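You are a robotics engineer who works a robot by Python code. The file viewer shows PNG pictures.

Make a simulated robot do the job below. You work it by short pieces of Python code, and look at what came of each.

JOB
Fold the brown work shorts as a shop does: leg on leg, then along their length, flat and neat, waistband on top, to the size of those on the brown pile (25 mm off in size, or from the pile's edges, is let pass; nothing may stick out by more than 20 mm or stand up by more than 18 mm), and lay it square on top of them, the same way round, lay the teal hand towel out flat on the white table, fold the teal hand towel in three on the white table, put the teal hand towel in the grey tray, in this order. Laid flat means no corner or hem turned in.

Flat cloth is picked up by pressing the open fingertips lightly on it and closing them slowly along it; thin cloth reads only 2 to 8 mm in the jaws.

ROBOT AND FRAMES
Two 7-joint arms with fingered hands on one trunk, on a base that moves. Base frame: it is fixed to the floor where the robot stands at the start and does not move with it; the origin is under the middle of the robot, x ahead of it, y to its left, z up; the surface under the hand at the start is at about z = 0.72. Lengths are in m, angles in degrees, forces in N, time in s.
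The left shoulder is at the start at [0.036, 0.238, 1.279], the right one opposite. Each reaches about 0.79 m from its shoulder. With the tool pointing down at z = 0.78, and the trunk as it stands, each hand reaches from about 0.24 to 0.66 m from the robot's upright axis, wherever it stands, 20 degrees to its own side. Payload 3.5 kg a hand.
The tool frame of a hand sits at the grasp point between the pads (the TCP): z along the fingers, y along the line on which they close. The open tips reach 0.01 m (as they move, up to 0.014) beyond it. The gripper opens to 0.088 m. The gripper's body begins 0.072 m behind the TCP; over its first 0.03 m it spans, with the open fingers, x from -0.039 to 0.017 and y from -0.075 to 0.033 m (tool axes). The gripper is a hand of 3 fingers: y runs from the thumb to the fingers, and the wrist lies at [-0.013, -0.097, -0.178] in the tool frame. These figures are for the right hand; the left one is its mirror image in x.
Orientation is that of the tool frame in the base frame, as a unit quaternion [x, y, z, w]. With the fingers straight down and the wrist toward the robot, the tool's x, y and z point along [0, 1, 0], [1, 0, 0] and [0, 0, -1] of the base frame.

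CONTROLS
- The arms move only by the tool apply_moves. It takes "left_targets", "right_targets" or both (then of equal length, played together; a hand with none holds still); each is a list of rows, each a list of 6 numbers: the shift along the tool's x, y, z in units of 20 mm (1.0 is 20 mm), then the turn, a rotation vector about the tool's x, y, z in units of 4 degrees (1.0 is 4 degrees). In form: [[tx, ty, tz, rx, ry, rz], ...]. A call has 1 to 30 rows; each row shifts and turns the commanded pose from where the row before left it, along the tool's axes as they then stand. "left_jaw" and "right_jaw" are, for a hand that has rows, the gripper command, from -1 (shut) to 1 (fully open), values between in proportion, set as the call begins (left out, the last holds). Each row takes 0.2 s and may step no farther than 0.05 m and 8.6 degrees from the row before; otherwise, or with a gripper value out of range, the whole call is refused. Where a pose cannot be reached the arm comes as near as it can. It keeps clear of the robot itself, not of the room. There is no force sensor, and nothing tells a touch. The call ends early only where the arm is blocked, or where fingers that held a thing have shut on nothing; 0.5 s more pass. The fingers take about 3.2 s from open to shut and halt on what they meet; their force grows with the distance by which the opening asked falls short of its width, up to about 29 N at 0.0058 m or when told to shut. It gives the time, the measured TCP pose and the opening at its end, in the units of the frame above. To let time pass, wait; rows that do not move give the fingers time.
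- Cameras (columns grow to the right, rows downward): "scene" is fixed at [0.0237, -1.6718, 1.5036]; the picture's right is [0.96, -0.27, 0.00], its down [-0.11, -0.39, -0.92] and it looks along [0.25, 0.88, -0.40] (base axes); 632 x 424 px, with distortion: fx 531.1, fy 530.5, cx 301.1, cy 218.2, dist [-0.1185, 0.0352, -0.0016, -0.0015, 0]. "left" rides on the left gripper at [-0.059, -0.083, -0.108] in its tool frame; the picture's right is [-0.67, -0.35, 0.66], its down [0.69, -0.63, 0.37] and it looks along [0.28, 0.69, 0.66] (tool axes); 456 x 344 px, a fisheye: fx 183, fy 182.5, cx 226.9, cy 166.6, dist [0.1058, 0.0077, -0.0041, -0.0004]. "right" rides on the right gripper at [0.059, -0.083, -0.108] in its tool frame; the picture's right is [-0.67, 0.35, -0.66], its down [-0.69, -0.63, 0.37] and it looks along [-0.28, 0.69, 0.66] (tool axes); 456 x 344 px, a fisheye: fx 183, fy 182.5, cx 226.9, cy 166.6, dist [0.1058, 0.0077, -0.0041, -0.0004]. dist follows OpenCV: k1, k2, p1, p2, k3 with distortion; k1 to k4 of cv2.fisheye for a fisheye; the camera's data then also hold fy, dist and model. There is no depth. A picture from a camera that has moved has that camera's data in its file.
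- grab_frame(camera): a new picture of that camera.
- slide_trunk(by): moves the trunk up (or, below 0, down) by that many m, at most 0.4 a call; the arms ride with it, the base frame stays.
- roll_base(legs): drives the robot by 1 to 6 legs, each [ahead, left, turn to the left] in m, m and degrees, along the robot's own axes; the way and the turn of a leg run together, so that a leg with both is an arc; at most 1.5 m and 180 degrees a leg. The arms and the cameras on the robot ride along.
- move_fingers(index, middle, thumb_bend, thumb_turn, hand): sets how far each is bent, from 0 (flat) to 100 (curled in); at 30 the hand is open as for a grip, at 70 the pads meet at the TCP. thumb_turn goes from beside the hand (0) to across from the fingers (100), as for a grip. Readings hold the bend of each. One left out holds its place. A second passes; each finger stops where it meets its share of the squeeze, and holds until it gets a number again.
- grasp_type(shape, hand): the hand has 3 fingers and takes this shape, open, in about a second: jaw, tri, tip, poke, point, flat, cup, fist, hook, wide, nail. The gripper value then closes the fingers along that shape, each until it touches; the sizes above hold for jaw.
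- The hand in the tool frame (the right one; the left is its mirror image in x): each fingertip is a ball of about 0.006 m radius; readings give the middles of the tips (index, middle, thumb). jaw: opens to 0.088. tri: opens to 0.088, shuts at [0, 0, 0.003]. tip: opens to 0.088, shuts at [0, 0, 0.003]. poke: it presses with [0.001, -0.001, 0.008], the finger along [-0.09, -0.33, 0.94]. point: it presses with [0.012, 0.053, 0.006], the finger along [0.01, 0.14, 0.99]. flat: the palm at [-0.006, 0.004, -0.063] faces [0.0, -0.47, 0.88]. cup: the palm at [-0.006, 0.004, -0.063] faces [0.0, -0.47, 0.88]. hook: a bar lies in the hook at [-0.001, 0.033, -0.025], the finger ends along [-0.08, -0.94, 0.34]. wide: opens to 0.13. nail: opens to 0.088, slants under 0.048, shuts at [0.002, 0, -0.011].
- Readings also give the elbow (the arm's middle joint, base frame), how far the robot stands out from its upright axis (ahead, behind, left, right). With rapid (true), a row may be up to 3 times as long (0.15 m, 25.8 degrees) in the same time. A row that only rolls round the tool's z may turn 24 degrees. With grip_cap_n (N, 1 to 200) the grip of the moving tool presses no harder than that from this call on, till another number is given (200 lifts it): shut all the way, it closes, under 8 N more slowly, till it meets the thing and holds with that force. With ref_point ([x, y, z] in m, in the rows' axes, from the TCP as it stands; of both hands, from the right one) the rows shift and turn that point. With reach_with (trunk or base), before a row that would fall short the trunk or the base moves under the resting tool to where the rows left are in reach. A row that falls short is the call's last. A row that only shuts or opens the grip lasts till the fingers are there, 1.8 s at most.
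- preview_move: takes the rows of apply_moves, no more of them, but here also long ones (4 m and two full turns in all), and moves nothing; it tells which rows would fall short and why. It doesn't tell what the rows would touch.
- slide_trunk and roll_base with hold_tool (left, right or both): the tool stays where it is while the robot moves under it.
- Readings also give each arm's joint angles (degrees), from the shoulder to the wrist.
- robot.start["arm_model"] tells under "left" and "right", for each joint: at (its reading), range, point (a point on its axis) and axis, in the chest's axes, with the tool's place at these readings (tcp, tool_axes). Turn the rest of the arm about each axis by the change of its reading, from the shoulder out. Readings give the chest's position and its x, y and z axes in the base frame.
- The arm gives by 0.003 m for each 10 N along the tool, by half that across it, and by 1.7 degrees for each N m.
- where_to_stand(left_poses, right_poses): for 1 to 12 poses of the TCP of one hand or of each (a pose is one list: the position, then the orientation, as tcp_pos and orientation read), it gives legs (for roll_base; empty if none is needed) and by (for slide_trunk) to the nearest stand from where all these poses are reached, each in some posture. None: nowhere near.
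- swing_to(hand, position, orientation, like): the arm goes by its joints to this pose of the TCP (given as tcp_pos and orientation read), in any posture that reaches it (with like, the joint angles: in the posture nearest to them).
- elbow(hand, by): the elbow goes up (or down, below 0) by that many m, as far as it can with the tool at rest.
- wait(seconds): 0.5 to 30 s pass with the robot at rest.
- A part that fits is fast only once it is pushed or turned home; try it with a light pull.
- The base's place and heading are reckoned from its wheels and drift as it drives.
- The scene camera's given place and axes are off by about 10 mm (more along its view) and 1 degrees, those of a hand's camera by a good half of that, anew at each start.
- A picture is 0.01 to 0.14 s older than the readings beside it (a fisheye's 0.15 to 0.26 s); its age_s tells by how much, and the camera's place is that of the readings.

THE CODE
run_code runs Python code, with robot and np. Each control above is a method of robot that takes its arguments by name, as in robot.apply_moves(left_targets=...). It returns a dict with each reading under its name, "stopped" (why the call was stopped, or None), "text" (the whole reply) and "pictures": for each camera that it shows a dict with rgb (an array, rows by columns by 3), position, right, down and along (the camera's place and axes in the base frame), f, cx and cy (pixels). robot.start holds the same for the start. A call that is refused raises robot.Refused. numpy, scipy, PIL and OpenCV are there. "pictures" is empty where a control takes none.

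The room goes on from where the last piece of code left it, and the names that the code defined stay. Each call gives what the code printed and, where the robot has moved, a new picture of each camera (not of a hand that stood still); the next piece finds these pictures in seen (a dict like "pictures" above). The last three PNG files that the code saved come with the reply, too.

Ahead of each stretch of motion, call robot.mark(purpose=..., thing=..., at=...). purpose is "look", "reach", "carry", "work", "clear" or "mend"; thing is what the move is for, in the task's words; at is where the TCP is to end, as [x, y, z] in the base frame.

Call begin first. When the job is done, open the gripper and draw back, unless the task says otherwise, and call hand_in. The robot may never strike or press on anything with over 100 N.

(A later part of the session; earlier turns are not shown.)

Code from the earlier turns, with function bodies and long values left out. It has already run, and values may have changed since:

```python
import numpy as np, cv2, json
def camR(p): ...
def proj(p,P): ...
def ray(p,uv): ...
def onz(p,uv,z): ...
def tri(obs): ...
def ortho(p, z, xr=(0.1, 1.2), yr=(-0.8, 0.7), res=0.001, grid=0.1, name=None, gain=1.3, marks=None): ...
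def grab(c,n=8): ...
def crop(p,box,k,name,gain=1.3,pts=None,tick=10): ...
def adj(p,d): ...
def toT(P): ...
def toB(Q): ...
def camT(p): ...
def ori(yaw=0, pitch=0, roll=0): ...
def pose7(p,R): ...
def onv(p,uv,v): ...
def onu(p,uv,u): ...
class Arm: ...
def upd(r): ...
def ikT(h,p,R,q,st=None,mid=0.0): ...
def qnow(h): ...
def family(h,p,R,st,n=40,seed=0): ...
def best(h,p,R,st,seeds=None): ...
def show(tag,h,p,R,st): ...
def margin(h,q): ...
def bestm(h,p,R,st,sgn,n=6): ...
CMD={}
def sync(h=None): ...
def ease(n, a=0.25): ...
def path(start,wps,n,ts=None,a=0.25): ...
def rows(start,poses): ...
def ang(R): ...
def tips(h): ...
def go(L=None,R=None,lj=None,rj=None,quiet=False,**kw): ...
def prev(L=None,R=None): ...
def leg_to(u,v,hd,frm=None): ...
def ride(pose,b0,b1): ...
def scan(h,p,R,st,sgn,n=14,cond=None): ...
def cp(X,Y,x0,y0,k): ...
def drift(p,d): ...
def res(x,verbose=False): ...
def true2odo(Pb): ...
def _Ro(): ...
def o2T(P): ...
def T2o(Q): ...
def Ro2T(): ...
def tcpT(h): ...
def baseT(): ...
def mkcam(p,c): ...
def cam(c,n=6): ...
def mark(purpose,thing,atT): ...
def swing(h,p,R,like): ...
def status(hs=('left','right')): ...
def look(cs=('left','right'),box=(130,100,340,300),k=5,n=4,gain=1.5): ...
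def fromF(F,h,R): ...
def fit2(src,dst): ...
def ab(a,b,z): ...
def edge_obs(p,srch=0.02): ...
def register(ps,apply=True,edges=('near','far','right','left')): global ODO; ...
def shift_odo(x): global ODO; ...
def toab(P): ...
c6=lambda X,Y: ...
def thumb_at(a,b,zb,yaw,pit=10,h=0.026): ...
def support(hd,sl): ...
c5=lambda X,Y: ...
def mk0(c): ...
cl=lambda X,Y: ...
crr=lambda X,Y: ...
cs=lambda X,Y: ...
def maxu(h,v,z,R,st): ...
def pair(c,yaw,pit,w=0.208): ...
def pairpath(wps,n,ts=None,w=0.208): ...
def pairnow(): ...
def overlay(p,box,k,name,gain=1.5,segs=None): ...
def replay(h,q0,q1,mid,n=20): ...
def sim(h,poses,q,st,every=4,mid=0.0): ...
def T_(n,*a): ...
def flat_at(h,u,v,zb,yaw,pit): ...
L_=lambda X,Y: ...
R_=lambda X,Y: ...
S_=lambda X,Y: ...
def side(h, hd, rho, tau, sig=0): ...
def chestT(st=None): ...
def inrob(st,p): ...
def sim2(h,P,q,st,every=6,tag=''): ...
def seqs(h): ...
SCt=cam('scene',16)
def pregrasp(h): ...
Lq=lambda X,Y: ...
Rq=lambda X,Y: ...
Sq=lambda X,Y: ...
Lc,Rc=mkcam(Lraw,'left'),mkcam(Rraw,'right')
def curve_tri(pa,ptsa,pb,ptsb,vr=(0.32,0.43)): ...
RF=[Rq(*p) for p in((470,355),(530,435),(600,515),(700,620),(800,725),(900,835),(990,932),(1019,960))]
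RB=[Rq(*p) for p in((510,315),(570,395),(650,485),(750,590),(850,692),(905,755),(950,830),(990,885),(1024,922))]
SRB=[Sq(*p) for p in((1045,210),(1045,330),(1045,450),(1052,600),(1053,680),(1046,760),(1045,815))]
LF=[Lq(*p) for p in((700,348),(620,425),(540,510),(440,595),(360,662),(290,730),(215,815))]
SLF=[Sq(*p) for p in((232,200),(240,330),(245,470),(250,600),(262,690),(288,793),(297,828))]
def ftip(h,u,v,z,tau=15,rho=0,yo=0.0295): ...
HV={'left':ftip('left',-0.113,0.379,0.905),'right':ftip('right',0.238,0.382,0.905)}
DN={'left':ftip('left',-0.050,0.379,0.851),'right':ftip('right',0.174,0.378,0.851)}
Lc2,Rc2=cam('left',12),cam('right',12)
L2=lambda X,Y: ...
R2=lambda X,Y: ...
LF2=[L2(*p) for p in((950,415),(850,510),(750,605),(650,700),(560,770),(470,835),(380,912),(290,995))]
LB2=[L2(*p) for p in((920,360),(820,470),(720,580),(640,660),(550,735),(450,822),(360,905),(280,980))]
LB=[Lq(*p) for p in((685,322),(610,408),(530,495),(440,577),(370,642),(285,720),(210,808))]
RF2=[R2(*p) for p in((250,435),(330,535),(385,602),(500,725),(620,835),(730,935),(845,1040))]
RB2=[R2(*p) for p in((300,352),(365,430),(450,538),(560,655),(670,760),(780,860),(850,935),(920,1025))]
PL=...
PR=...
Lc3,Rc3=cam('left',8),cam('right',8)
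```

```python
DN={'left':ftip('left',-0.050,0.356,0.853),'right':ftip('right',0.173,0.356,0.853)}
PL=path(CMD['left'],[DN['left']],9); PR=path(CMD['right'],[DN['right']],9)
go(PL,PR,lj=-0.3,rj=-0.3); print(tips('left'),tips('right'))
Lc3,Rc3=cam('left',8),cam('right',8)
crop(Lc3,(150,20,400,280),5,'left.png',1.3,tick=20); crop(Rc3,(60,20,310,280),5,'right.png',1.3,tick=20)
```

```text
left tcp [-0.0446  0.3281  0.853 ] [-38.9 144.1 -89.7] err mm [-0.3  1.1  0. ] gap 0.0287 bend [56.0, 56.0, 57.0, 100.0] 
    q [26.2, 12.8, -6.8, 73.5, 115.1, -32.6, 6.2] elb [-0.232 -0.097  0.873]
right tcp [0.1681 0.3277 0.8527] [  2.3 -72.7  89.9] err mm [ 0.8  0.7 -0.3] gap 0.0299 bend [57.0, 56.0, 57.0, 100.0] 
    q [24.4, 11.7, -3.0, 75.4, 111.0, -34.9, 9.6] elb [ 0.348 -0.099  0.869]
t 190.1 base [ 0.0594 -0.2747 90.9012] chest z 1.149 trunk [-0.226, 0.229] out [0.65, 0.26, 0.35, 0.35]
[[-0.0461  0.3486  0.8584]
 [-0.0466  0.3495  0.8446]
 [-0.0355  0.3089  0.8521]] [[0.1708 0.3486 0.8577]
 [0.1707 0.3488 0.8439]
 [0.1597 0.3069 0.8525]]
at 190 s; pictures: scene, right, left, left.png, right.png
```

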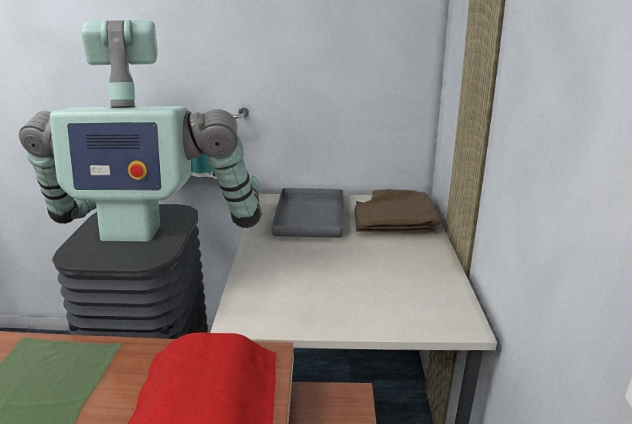

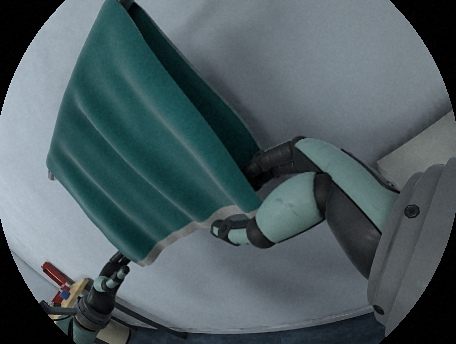

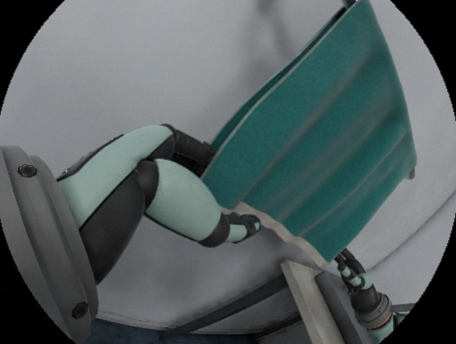

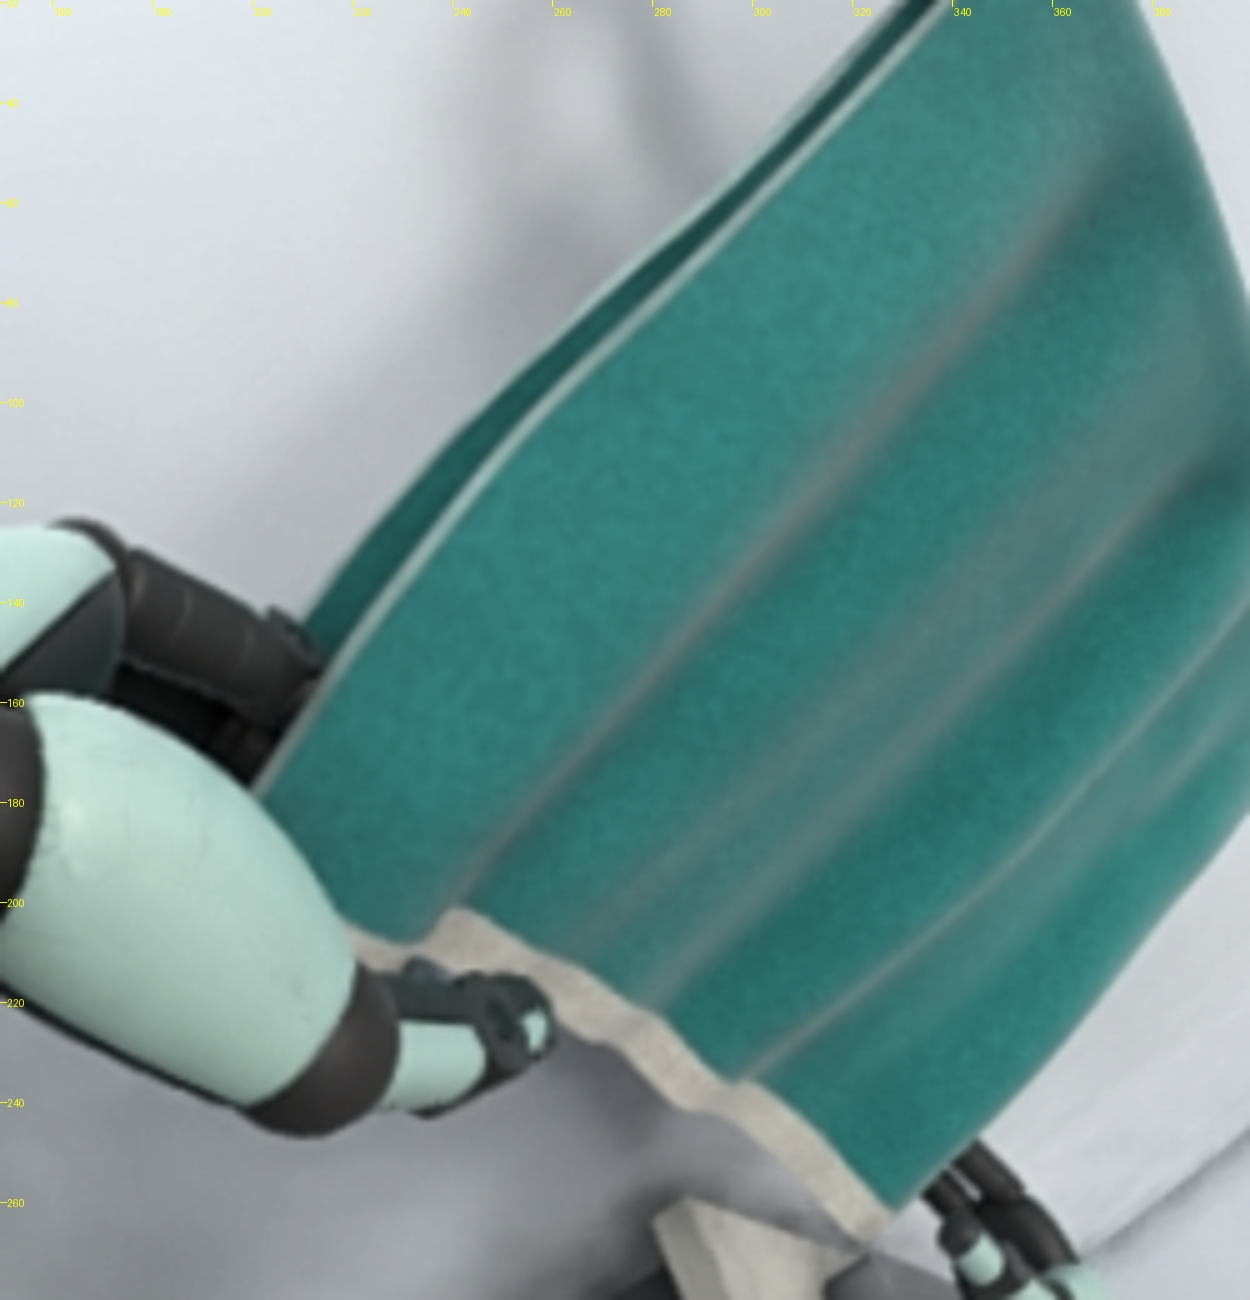

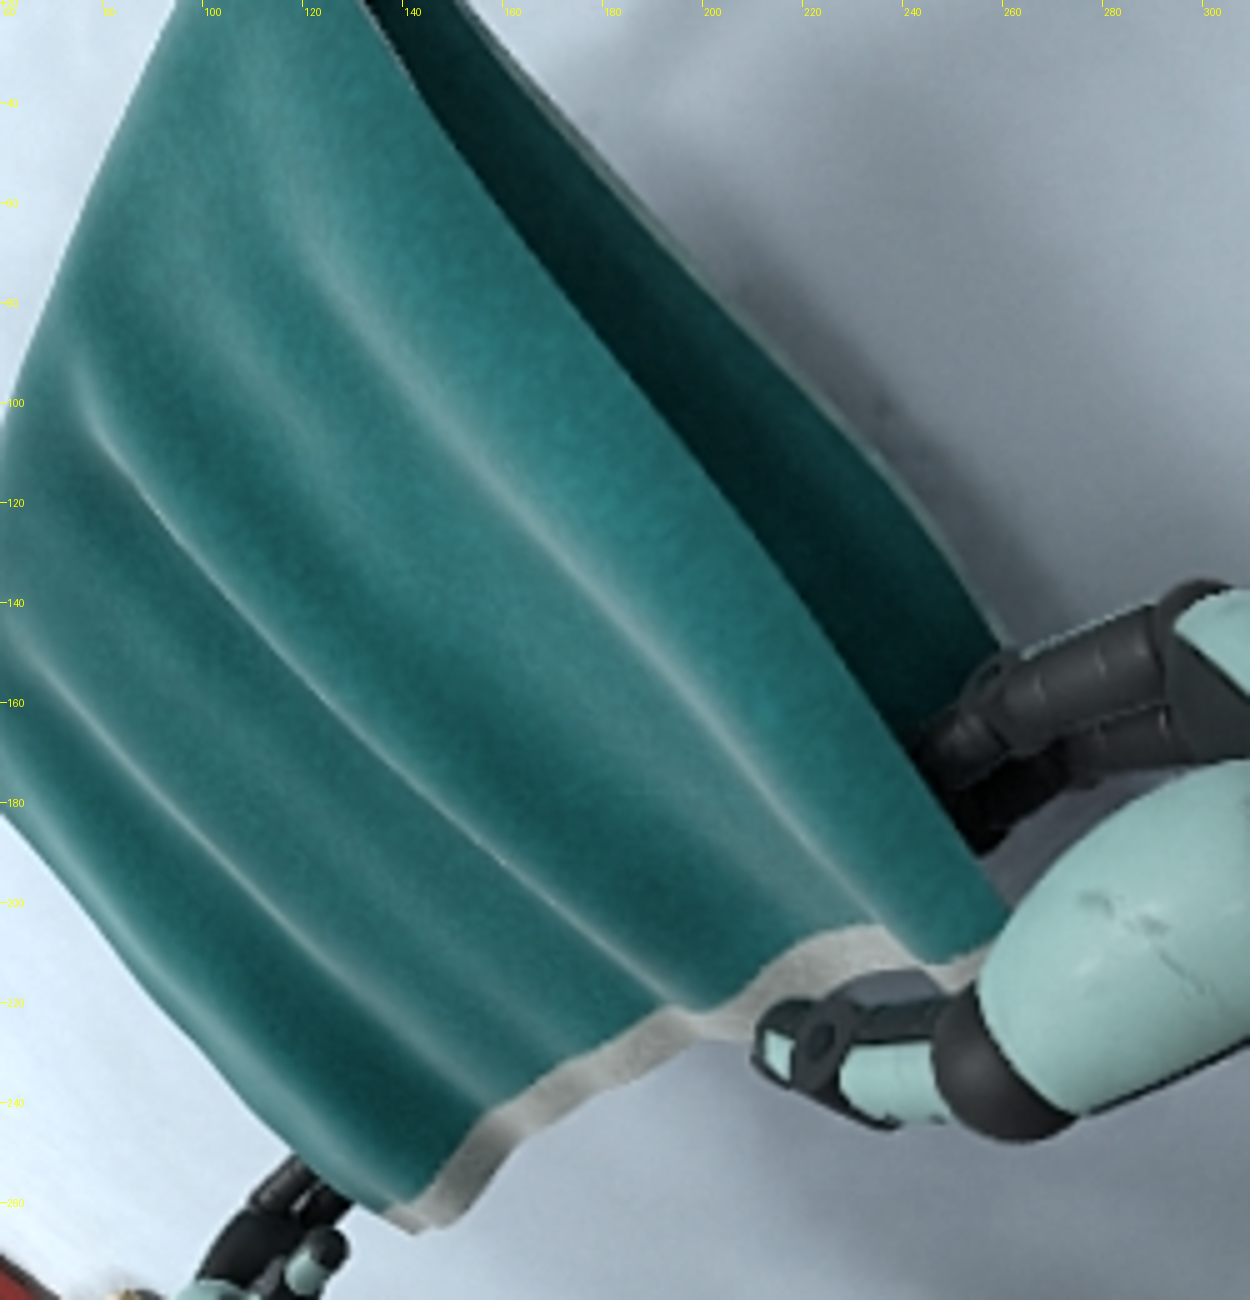

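```python
L3=lambda X,Y:cp(X,Y,150,20,5); R3=lambda X,Y:cp(X,Y,60,20,5)
print('right edge',curve_tri(Rc3,[R3(905,740),R3(985,855),R3(1012,905)],Lc3,[L3(*p) for p in((1100,1000),(1020,1095),(950,1160),(895,1210),(865,1242))],(0.3,0.4)))
print('left edge',curve_tri(Lc3,[L3(400,575),L3(325,680),L3(255,790)],Rc3,[R3(*p) for p in((150,1000),(250,1115),(320,1170),(385,1215),(415,1232))],(0.3,0.4)))
print('right hem corner',onv(Lc3,L3(865,1242),0.34),onv(Lc3,L3(865,1242),0.345)); print('left hem corner',onv(Rc3,R3(415,1232),0.34),onv(Rc3,R3(415,1232),0.345))
```

```text
right edge [[0.1945 0.3365 0.8723 0.1535]
 [0.1922 0.3333 0.8493 0.1534]
 [0.1903 0.3315 0.8395 0.1642]]
left edge [[-0.0776  0.3429  0.8844  0.0809]
 [-0.0757  0.3416  0.8654  0.0986]
 [-0.0724  0.3402  0.8445  0.0317]]
right hem corner [[0.2297 0.34   0.8094]] [[0.2449 0.345  0.8054]]
left hem corner [[-0.0691  0.34    0.8206]] [[-0.0822  0.345   0.8166]]
at 190 s; pictures: none, as the robot has not moved
```

```python
pR=(CMD['right'][0]+[-0.004,0.002,-0.001],CMD['right'][1]); pL=(CMD['left'][0]+[0,0.002,-0.001],CMD['left'][1])
go(path(CMD['left'],[pL],3)+[pL]*4,path(CMD['right'],[pR],3)+[pR]*4,lj=-1,rj=-1); print(tips('left'),tips('right'))
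Lc3,Rc3=cam('left',6),cam('right',6)
crop(Lc3,(150,80,380,280),5,'left.png',1.3,tick=20); crop(Rc3,(80,80,310,280),5,'right.png',1.3,tick=20)
```

```text
left tcp [-0.0443  0.3298  0.8515] [-38.9 144.1 -89.7] err mm [-0.   0.8 -0.5] gap 0.0 bend [70.0, 71.0, 70.0, 100.0] 
    q [26.5, 12.5, -6.5, 72.7, 115.4, -33.0, 5.7] elb [-0.23  -0.096  0.873]
right tcp [0.1639 0.3302 0.8515] [  2.3 -72.7  89.9] err mm [ 0.6  1.2 -0.5] gap 0.0 bend [69.0, 70.0, 32.0, 100.0] 
    q [25.1, 12.8, -5.2, 74.6, 113.2, -32.8, 7.8] elb [ 0.351 -0.094  0.871]
t 193.0 base [ 0.0594 -0.2747 90.9012] chest z 1.1487 trunk [-0.226, 0.229] out [0.64, 0.26, 0.35, 0.35]
[[-0.0421  0.3321  0.8572]
 [-0.0412  0.3308  0.8414]
 [-0.0402  0.3238  0.8511]] [[0.1606 0.3341 0.8565]
 [0.1594 0.3347 0.8431]
 [0.1586 0.324  0.851 ]]
at 193 s; pictures: scene, right, left, left.png, right.png
```

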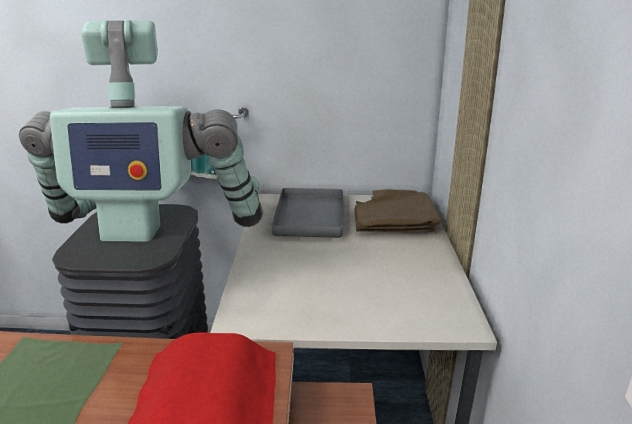

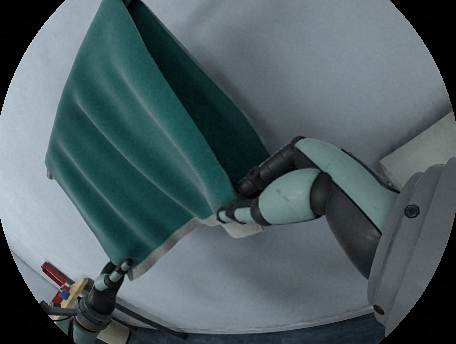

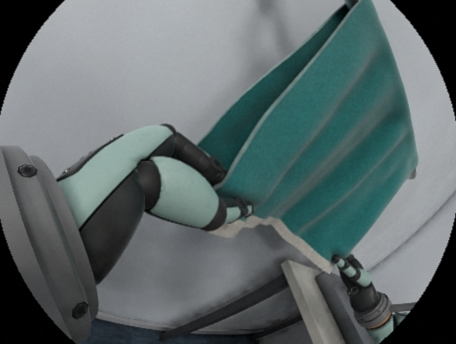

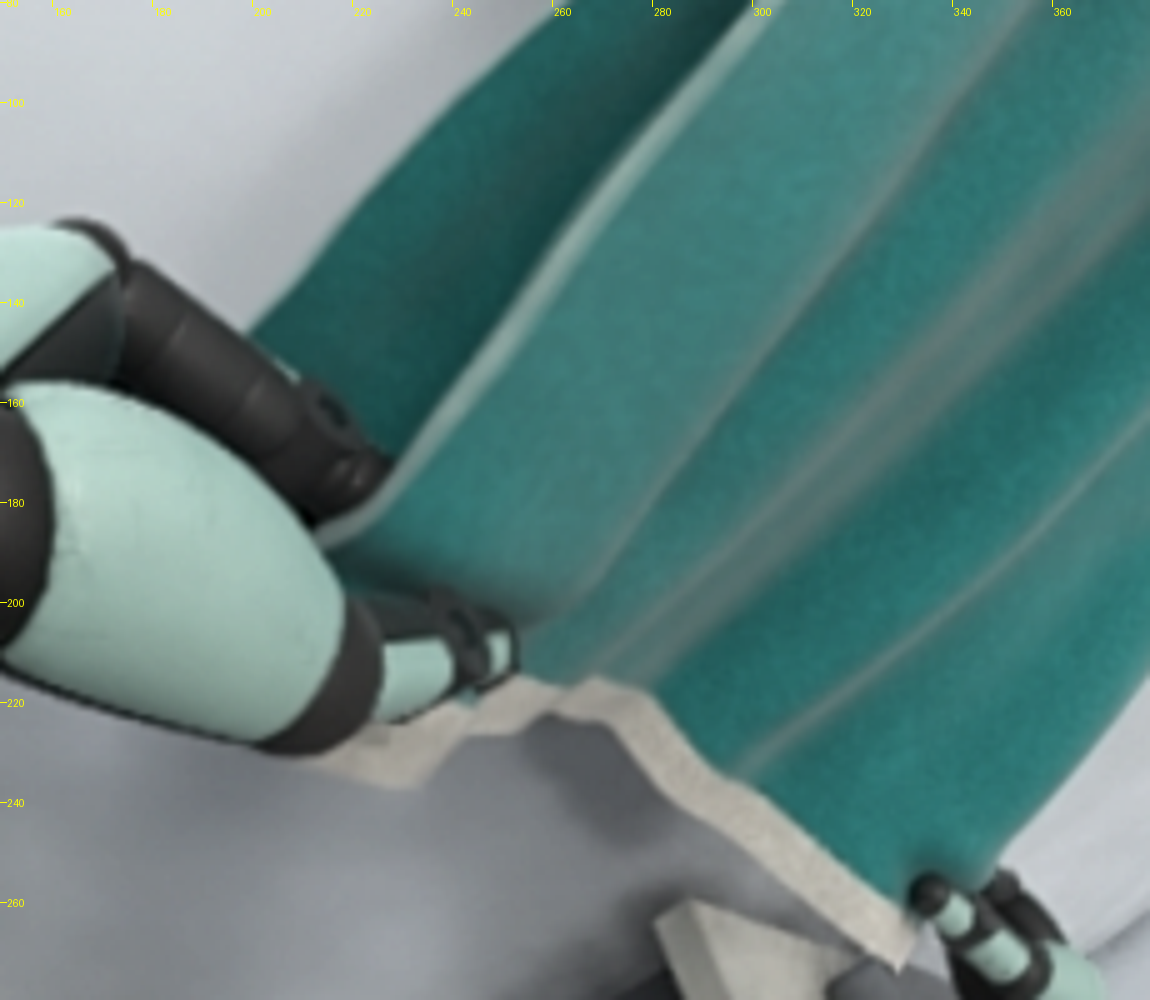

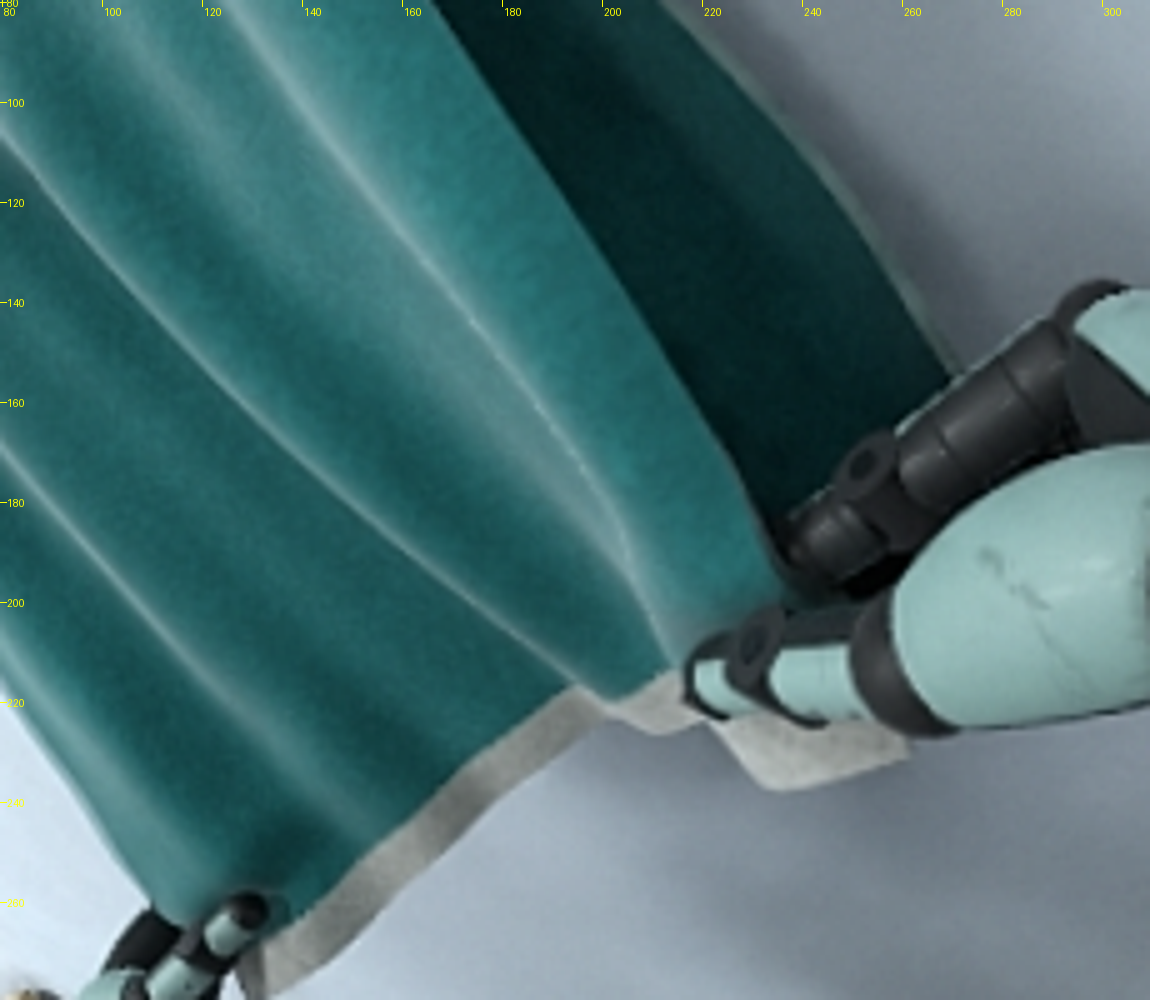

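```python
uc0=0.5*(CMD['left'][0][0]+CMD['right'][0][0]); print(uc0)
def two(c,hd,rho,tau,sig=0,w=0.216):
    n=np.array([-np.sin(np.radians(hd)),np.cos(np.radians(hd)),0]); c=np.asarray(c,float)
    return (c+n*w/2,side('left',hd,rho,tau,sig)),(c-n*w/2,side('right',hd,rho,tau,sig))
Wp=[two([uc0,0.275,0.95],90,0,17,0,0.212),two([uc0,0.255,1.15],90,0,20,0,0.215),two([uc0,0.235,1.33],90,-6,24)]
PL=path(CMD['left'],[w[0] for w in Wp],22); PR=path(CMD['right'],[w[1] for w in Wp],22)
for h,P in(('left',PL),('right',PR)): sim2(h,P,qnow(h),None,6)
mark('carry','teal hand towel',[0.36,-0.31,0.74])
r=prev(PL,PR)
```

```text
0.05949999999999998
 l 5 [-0.046  0.277  0.941] e0.000/0 m41 [ 20  27 -17 102  70 -20  61] elb [-0.3  -0.13  0.88] wr [-0.19  0.13  0.93]
 l 11 [-0.048  0.258  1.12 ] e0.000/0 m19 [ 31  20  -1 124  55 -61 104] elb [-0.27 -0.07  0.9 ] wr [-0.18  0.11  1.11]
 l 17 [-0.048  0.24   1.286] e0.000/0 m16 [ 56  25   3 127  60 -87 128] elb [-0.27  0.03  0.99] wr [-0.17  0.08  1.26]
 l 21 [-0.049  0.235  1.33 ] e0.000/0 m18 [ 64  27   4 126  62 -92 133] elb [-0.26  0.05  1.03] wr [-0.17  0.08  1.3 ]
 r 5 [0.165 0.277 0.941] e0.000/0 m40 [ 18  25 -14 103  70 -22  60] elb [ 0.42 -0.13  0.88] wr [0.31 0.13 0.93]
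 r 11 [0.167 0.258 1.12 ] e0.000/0 m18 [ 30  19   1 126  55 -63 104] elb [ 0.38 -0.07  0.89] wr [0.3  0.11 1.11]
 r 17 [0.167 0.24  1.286] e0.000/0 m15 [ 55  26   5 129  60 -89 129] elb [0.38 0.04 0.99] wr [0.29 0.08 1.26]
 r 21 [0.167 0.235 1.33 ] e0.000/0 m17 [ 63  28   5 127  63 -93 133] elb [0.38 0.06 1.03] wr [0.29 0.08 1.3 ]
every row is in reach
left fingertips at the last pose, as now bent (base frame): [[0.04, 0.236, 1.336], [0.041, 0.237, 1.32], [0.041, 0.229, 1.329]]
right fingertips at the last pose, as now bent (base frame): [[0.241, 0.168, 1.336], [0.241, 0.17, 1.322], [0.236, 0.162, 1.329]]
at 193 s; pictures: scene
```

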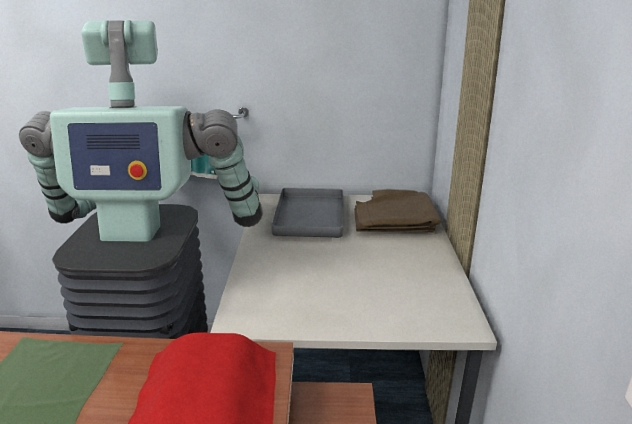

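```python
Wp=[two([uc0,0.28,0.95],90,20,11,0,0.212),two([uc0,0.26,1.15],90,12,17,0,0.215),two([uc0,0.24,1.33],90,-2,23)]
PL=path(CMD['left'],[w[0] for w in Wp],22); PR=path(CMD['right'],[w[1] for w in Wp],22)
for h,P in(('left',PL),('right',PR)): sim2(h,P,qnow(h),None,4)
go(PL,PR)
Lc3,Rc3=cam('left',6),cam('right',6)
crop(Lc3,(130,100,456,344),4,'left.png',1.3,tick=20); crop(Rc3,(0,100,326,344),4,'right.png',1.3,tick=20)
```

```text
l 3 [-0.045  0.307  0.883] e0.000/0 m51 [ 27  28 -22  87  98 -20  39] elb [-0.3 -0.1  0.9] wr [-0.2   0.17  0.89]
 l 7 [-0.047  0.276  0.976] e0.000/0 m35 [ 29  38 -19 108  67 -40 102] elb [-0.35 -0.09  0.93] wr [-0.2   0.15  1.01]
 l 11 [-0.048  0.264  1.107] e0.000/0 m22 [ 38  41 -12 121  63 -59 125] elb [-0.35 -0.05  0.96] wr [-0.19  0.12  1.13]
 l 15 [-0.048  0.251  1.23 ] e0.000/0 m18 [ 52  44  -8 125  64 -72 139] elb [-0.35  0.    1.02] wr [-0.18  0.1   1.23]
 l 19 [-0.048  0.242  1.315] e0.000/0 m20 [ 64  46  -7 124  65 -78 144] elb [-0.34  0.03  1.07] wr [-0.18  0.08  1.3 ]
 l 21 [-0.049  0.24   1.33 ] e0.000/0 m20 [ 66  47  -7 123  65 -79 145] elb [-0.34  0.04  1.08] wr [-0.17  0.08  1.31]
 r 3 [0.164 0.307 0.883] e0.000/0 m50 [ 24  28 -19  88  95 -21  41] elb [ 0.42 -0.1   0.89] wr [0.31 0.17 0.89]
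 r 7 [0.166 0.276 0.976] e0.000/0 m34 [ 26  36 -16 110  68 -43 101] elb [ 0.46 -0.09  0.92] wr [0.32 0.15 1.01]
 r 11 [0.167 0.264 1.107] e0.000/0 m21 [ 35  39  -9 123  63 -61 125] elb [ 0.46 -0.05  0.95] wr [0.31 0.12 1.13]
 r 15 [0.167 0.251 1.23 ] e0.000/0 m17 [ 50  44  -5 127  65 -75 139] elb [0.47 0.01 1.01] wr [0.3  0.1  1.23]
 r 19 [0.167 0.242 1.315] e0.000/0 m18 [ 63  46  -5 125  66 -81 144] elb [0.46 0.04 1.07] wr [0.29 0.08 1.3 ]
 r 21 [0.168 0.24  1.33 ] e0.000/0 m19 [ 65  46  -5 125  66 -82 145] elb [0.46 0.04 1.08] wr [0.29 0.08 1.31]
left tcp [-0.049   0.2403  1.3297] [  0.4 112.5 -88.2] err mm [-0.5  0.3 -0.3] gap 0.0 bend [71.0, 71.0, 71.0, 100.0] 
    q [66.4, 47.4, -6.9, 123.8, 66.3, -79.8, 145.3] elb [-0.345  0.036  1.087]
right tcp [0.1676 0.2417 1.3298] [-174.   119.2   88.2] err mm [ 0.1  1.7 -0.2] gap 0.0 bend [69.0, 71.0, 32.0, 100.0] 
    q [65.5, 47.6, -5.5, 124.9, 66.1, -81.9, 146.6] elb [0.461 0.043 1.084]
t 198.8 base [ 0.0594 -0.2747 90.9012] chest z 1.1483 trunk [-0.226, 0.229] out [0.54, 0.26, 0.48, 0.48]
at 199 s; pictures: scene, right, left, left.png, right.png
```

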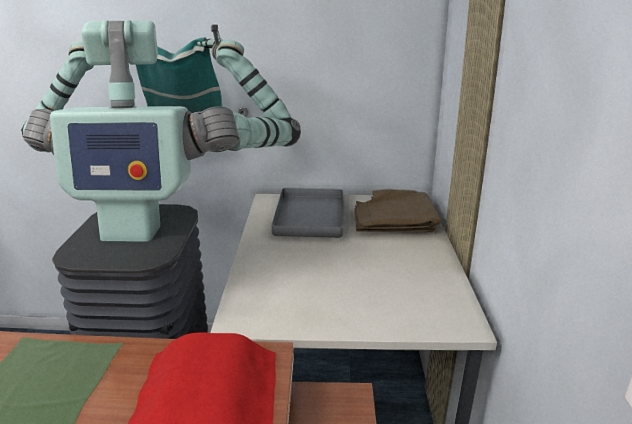

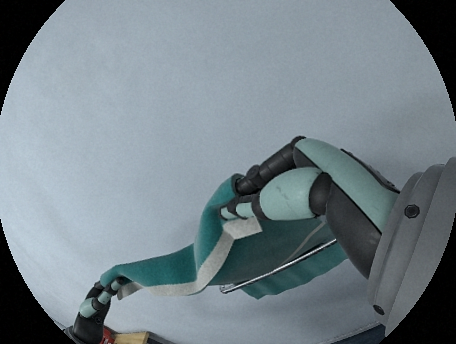

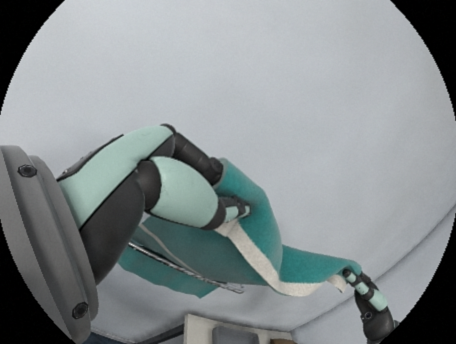

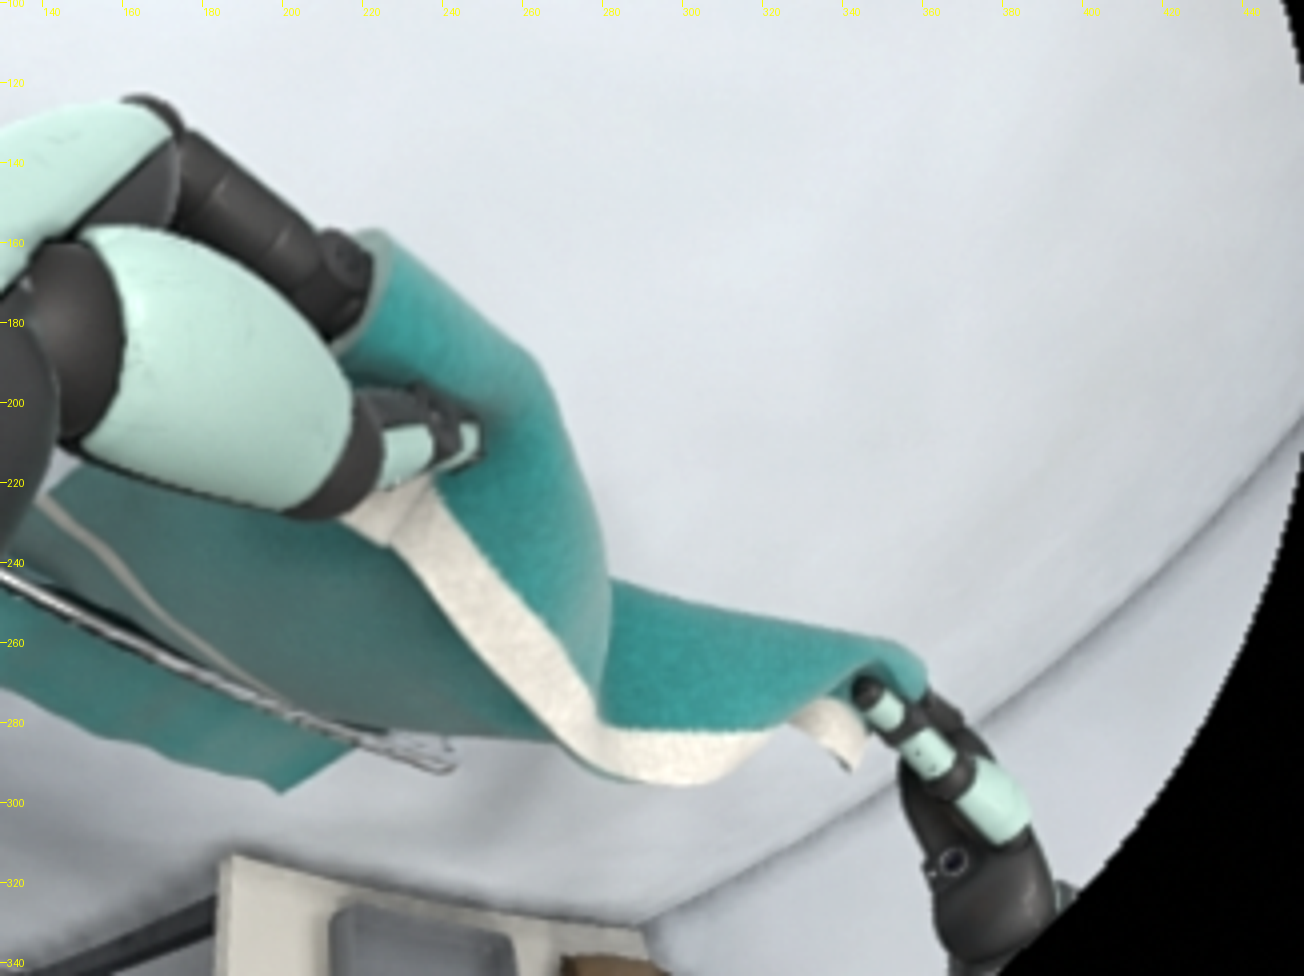

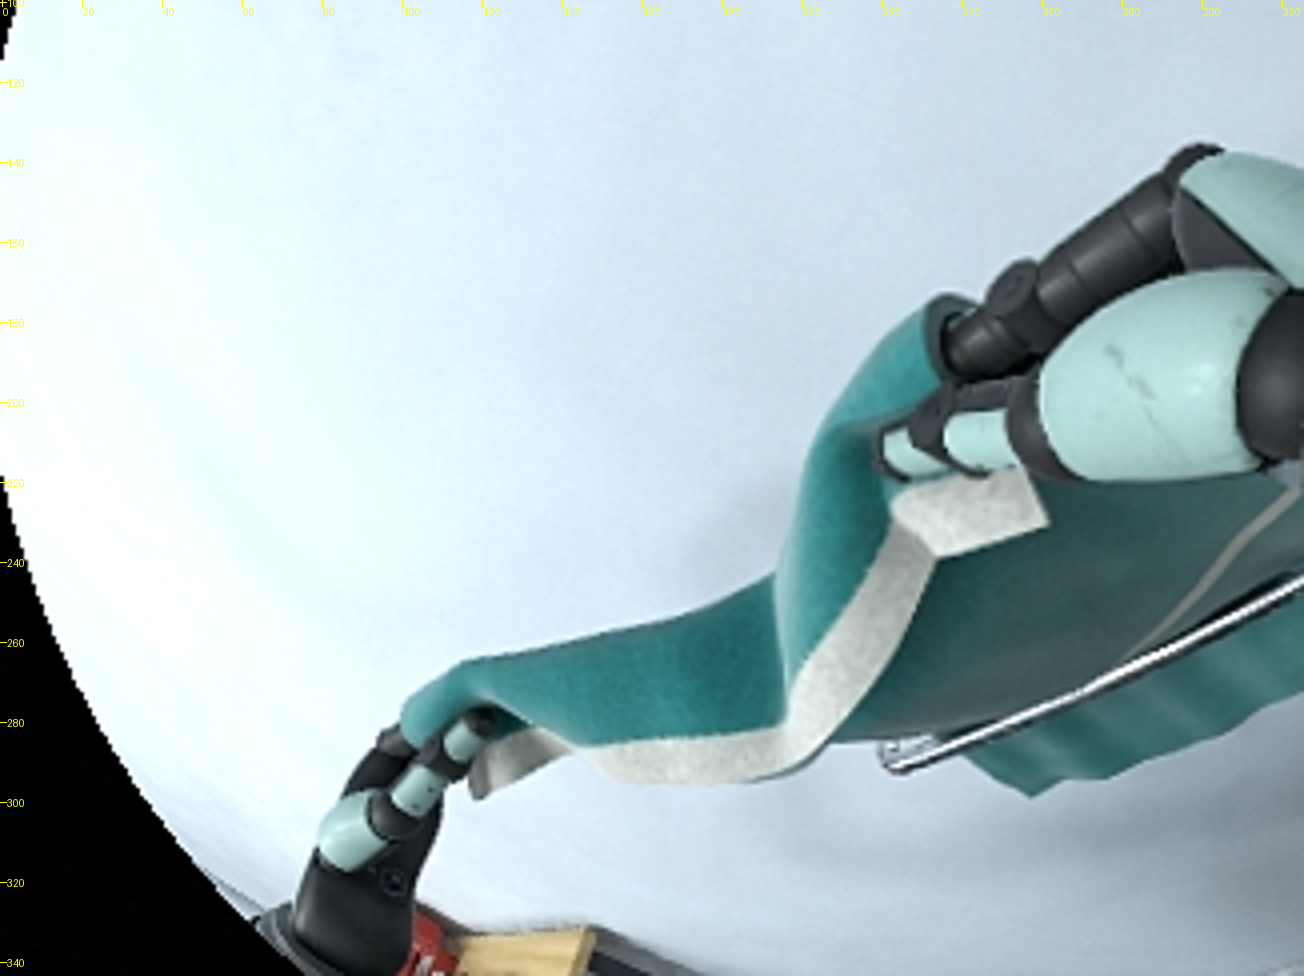

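```python
sc=cam('scene',16); crop(sc,(120,15,260,130),10,'s.png',1.4)
Lc3,Rc3=cam('left',16),cam('right',16)
crop(Lc3,(110,200,260,310),9,'left.png',1.7,tick=20); crop(Rc3,(205,200,365,310),9,'right.png',1.7,tick=20)
```

```text
at 199 s; pictures: s.png, left.png, right.png
```

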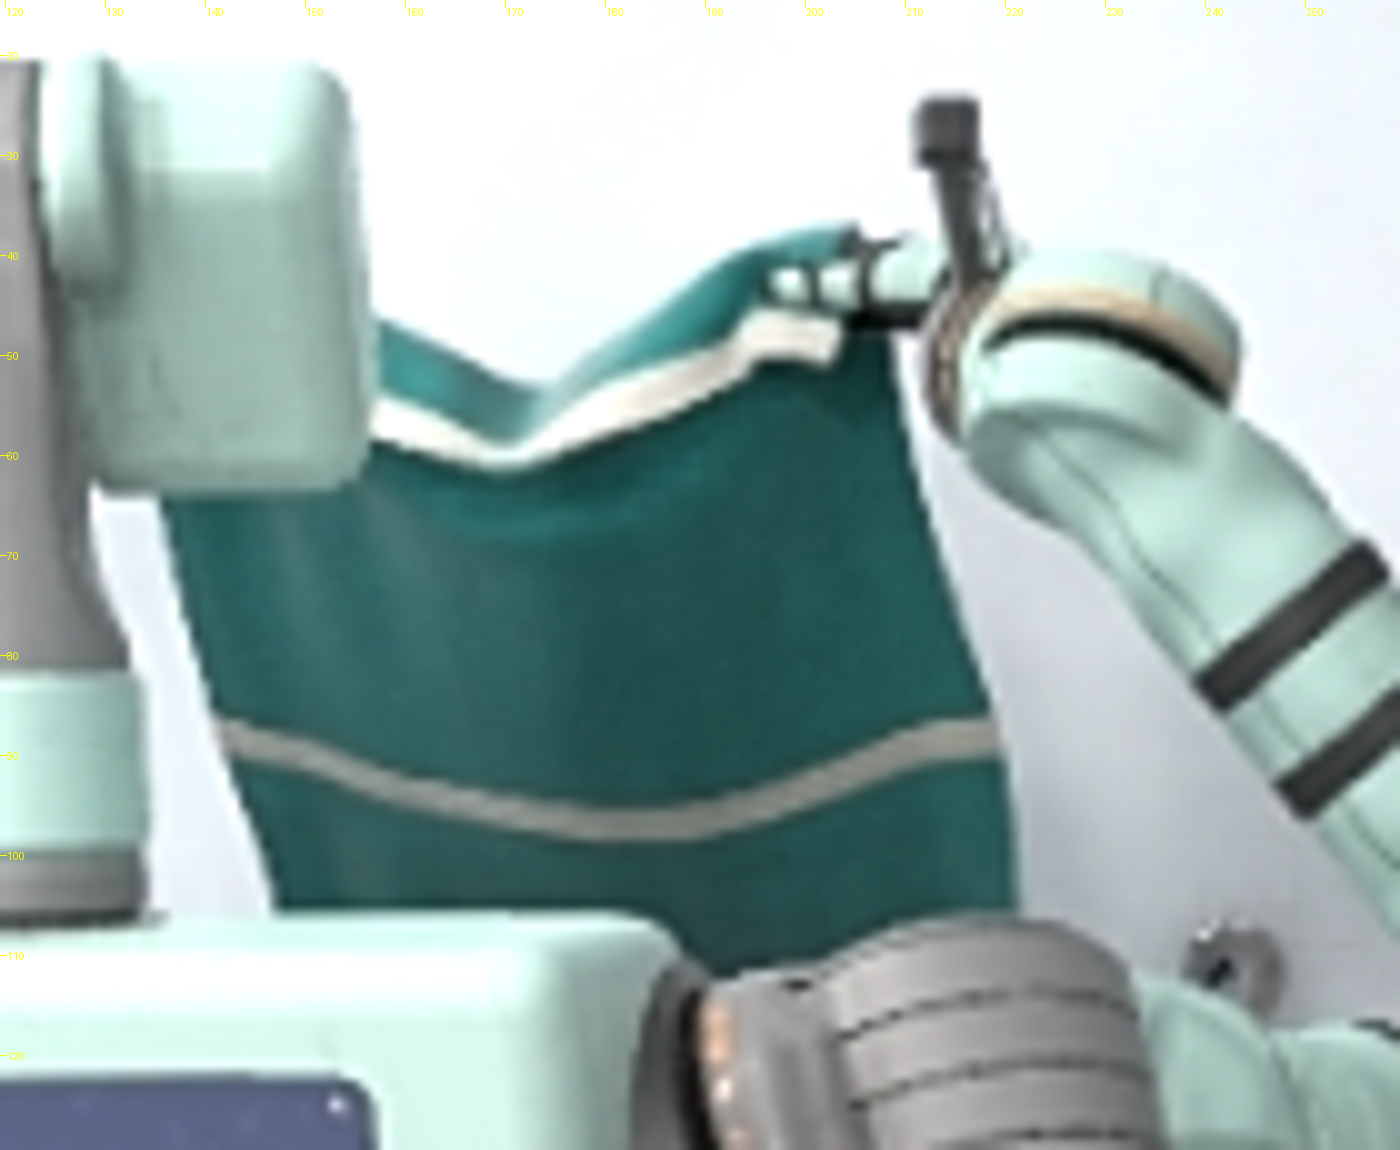

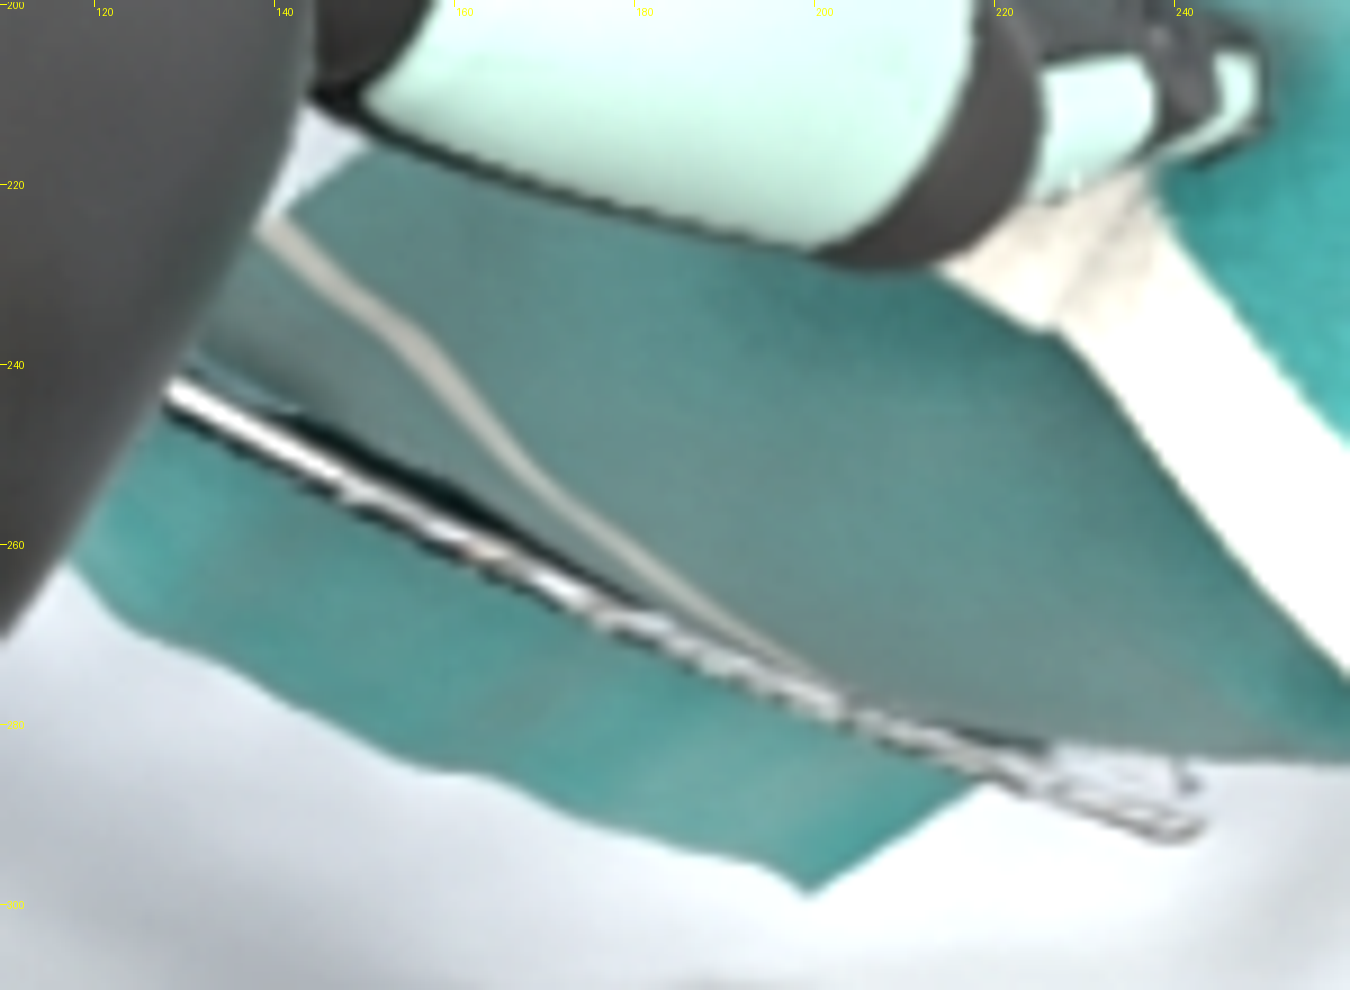

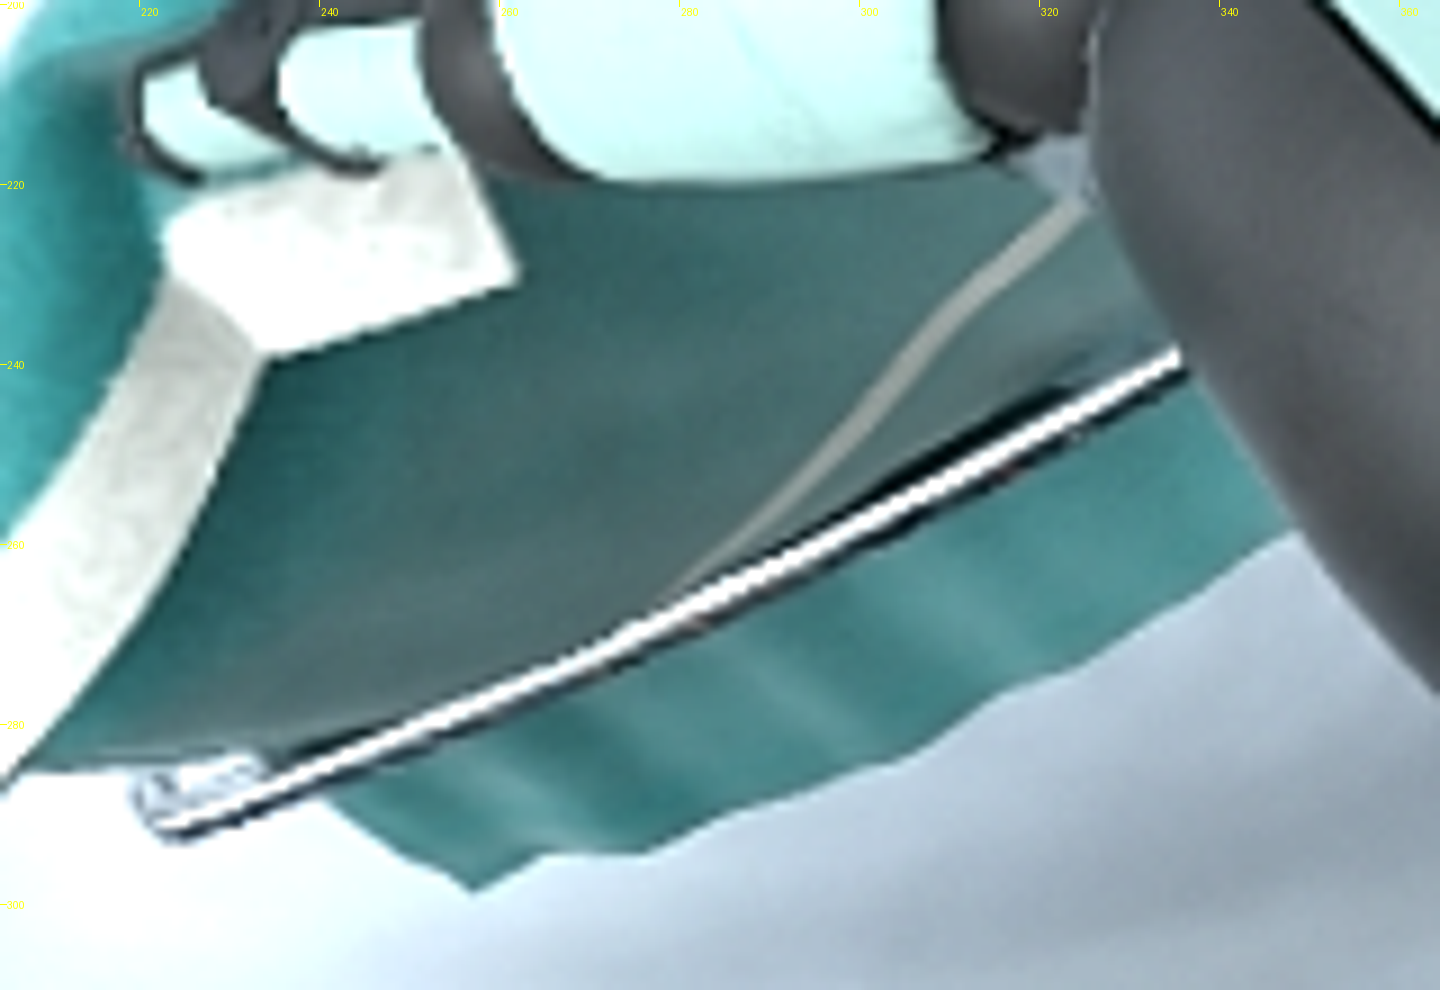

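```python
Wp=[two([uc0,0.205,1.485],90,-8,28,0,0.228)]
PL=path(CMD['left'],[w[0] for w in Wp],11); PR=path(CMD['right'],[w[1] for w in Wp],11)
for h,P in(('left',PL),('right',PR)): sim2(h,P,qnow(h),None,11)
go(PL,PR)
sc=cam('scene',6); crop(sc,(60,0,300,140),6,'s.png',1.3,tick=20)
Lc3,Rc3=cam('left',4),cam('right',4)
crop(Lc3,(80,100,456,344),3,'left.png',1.3,tick=20); crop(Rc3,(0,100,376,344),3,'right.png',1.3,tick=20)
```

```text
l 10 [-0.055  0.205  1.485] e0.000/0 m20 [ 92  51  -9 112  74 -92 151] elb [-0.32  0.06  1.21] wr [-0.17  0.04  1.45]
 r 10 [0.174 0.205 1.485] e0.000/0 m19 [ 91  52  -8 113  75 -94 152] elb [0.44 0.06 1.21] wr [0.29 0.04 1.45]
left tcp [-0.0551  0.205   1.4844] [  0.6 117.5 -81.8] err mm [-0.6 -0.  -0.6] gap 0.0 bend [71.0, 71.0, 71.0, 100.0] 
    q [92.2, 51.5, -9.0, 112.4, 74.4, -92.6, 151.6] elb [-0.324  0.053  1.211]
right tcp [0.1739 0.206  1.4848] [-177.8  120.1   81.9] err mm [ 0.4  1.  -0.2] gap 0.0 bend [69.0, 71.0, 32.0, 100.0] 
    q [92.0, 52.7, -8.6, 113.1, 74.9, -93.7, 153.0] elb [0.444 0.06  1.212]
t 202.3 base [ 0.0594 -0.2747 90.9012] chest z 1.1485 trunk [-0.226, 0.229] out [0.5, 0.26, 0.46, 0.46]
at 203 s; pictures: scene, right, left, s.png, left.png, right.png
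```

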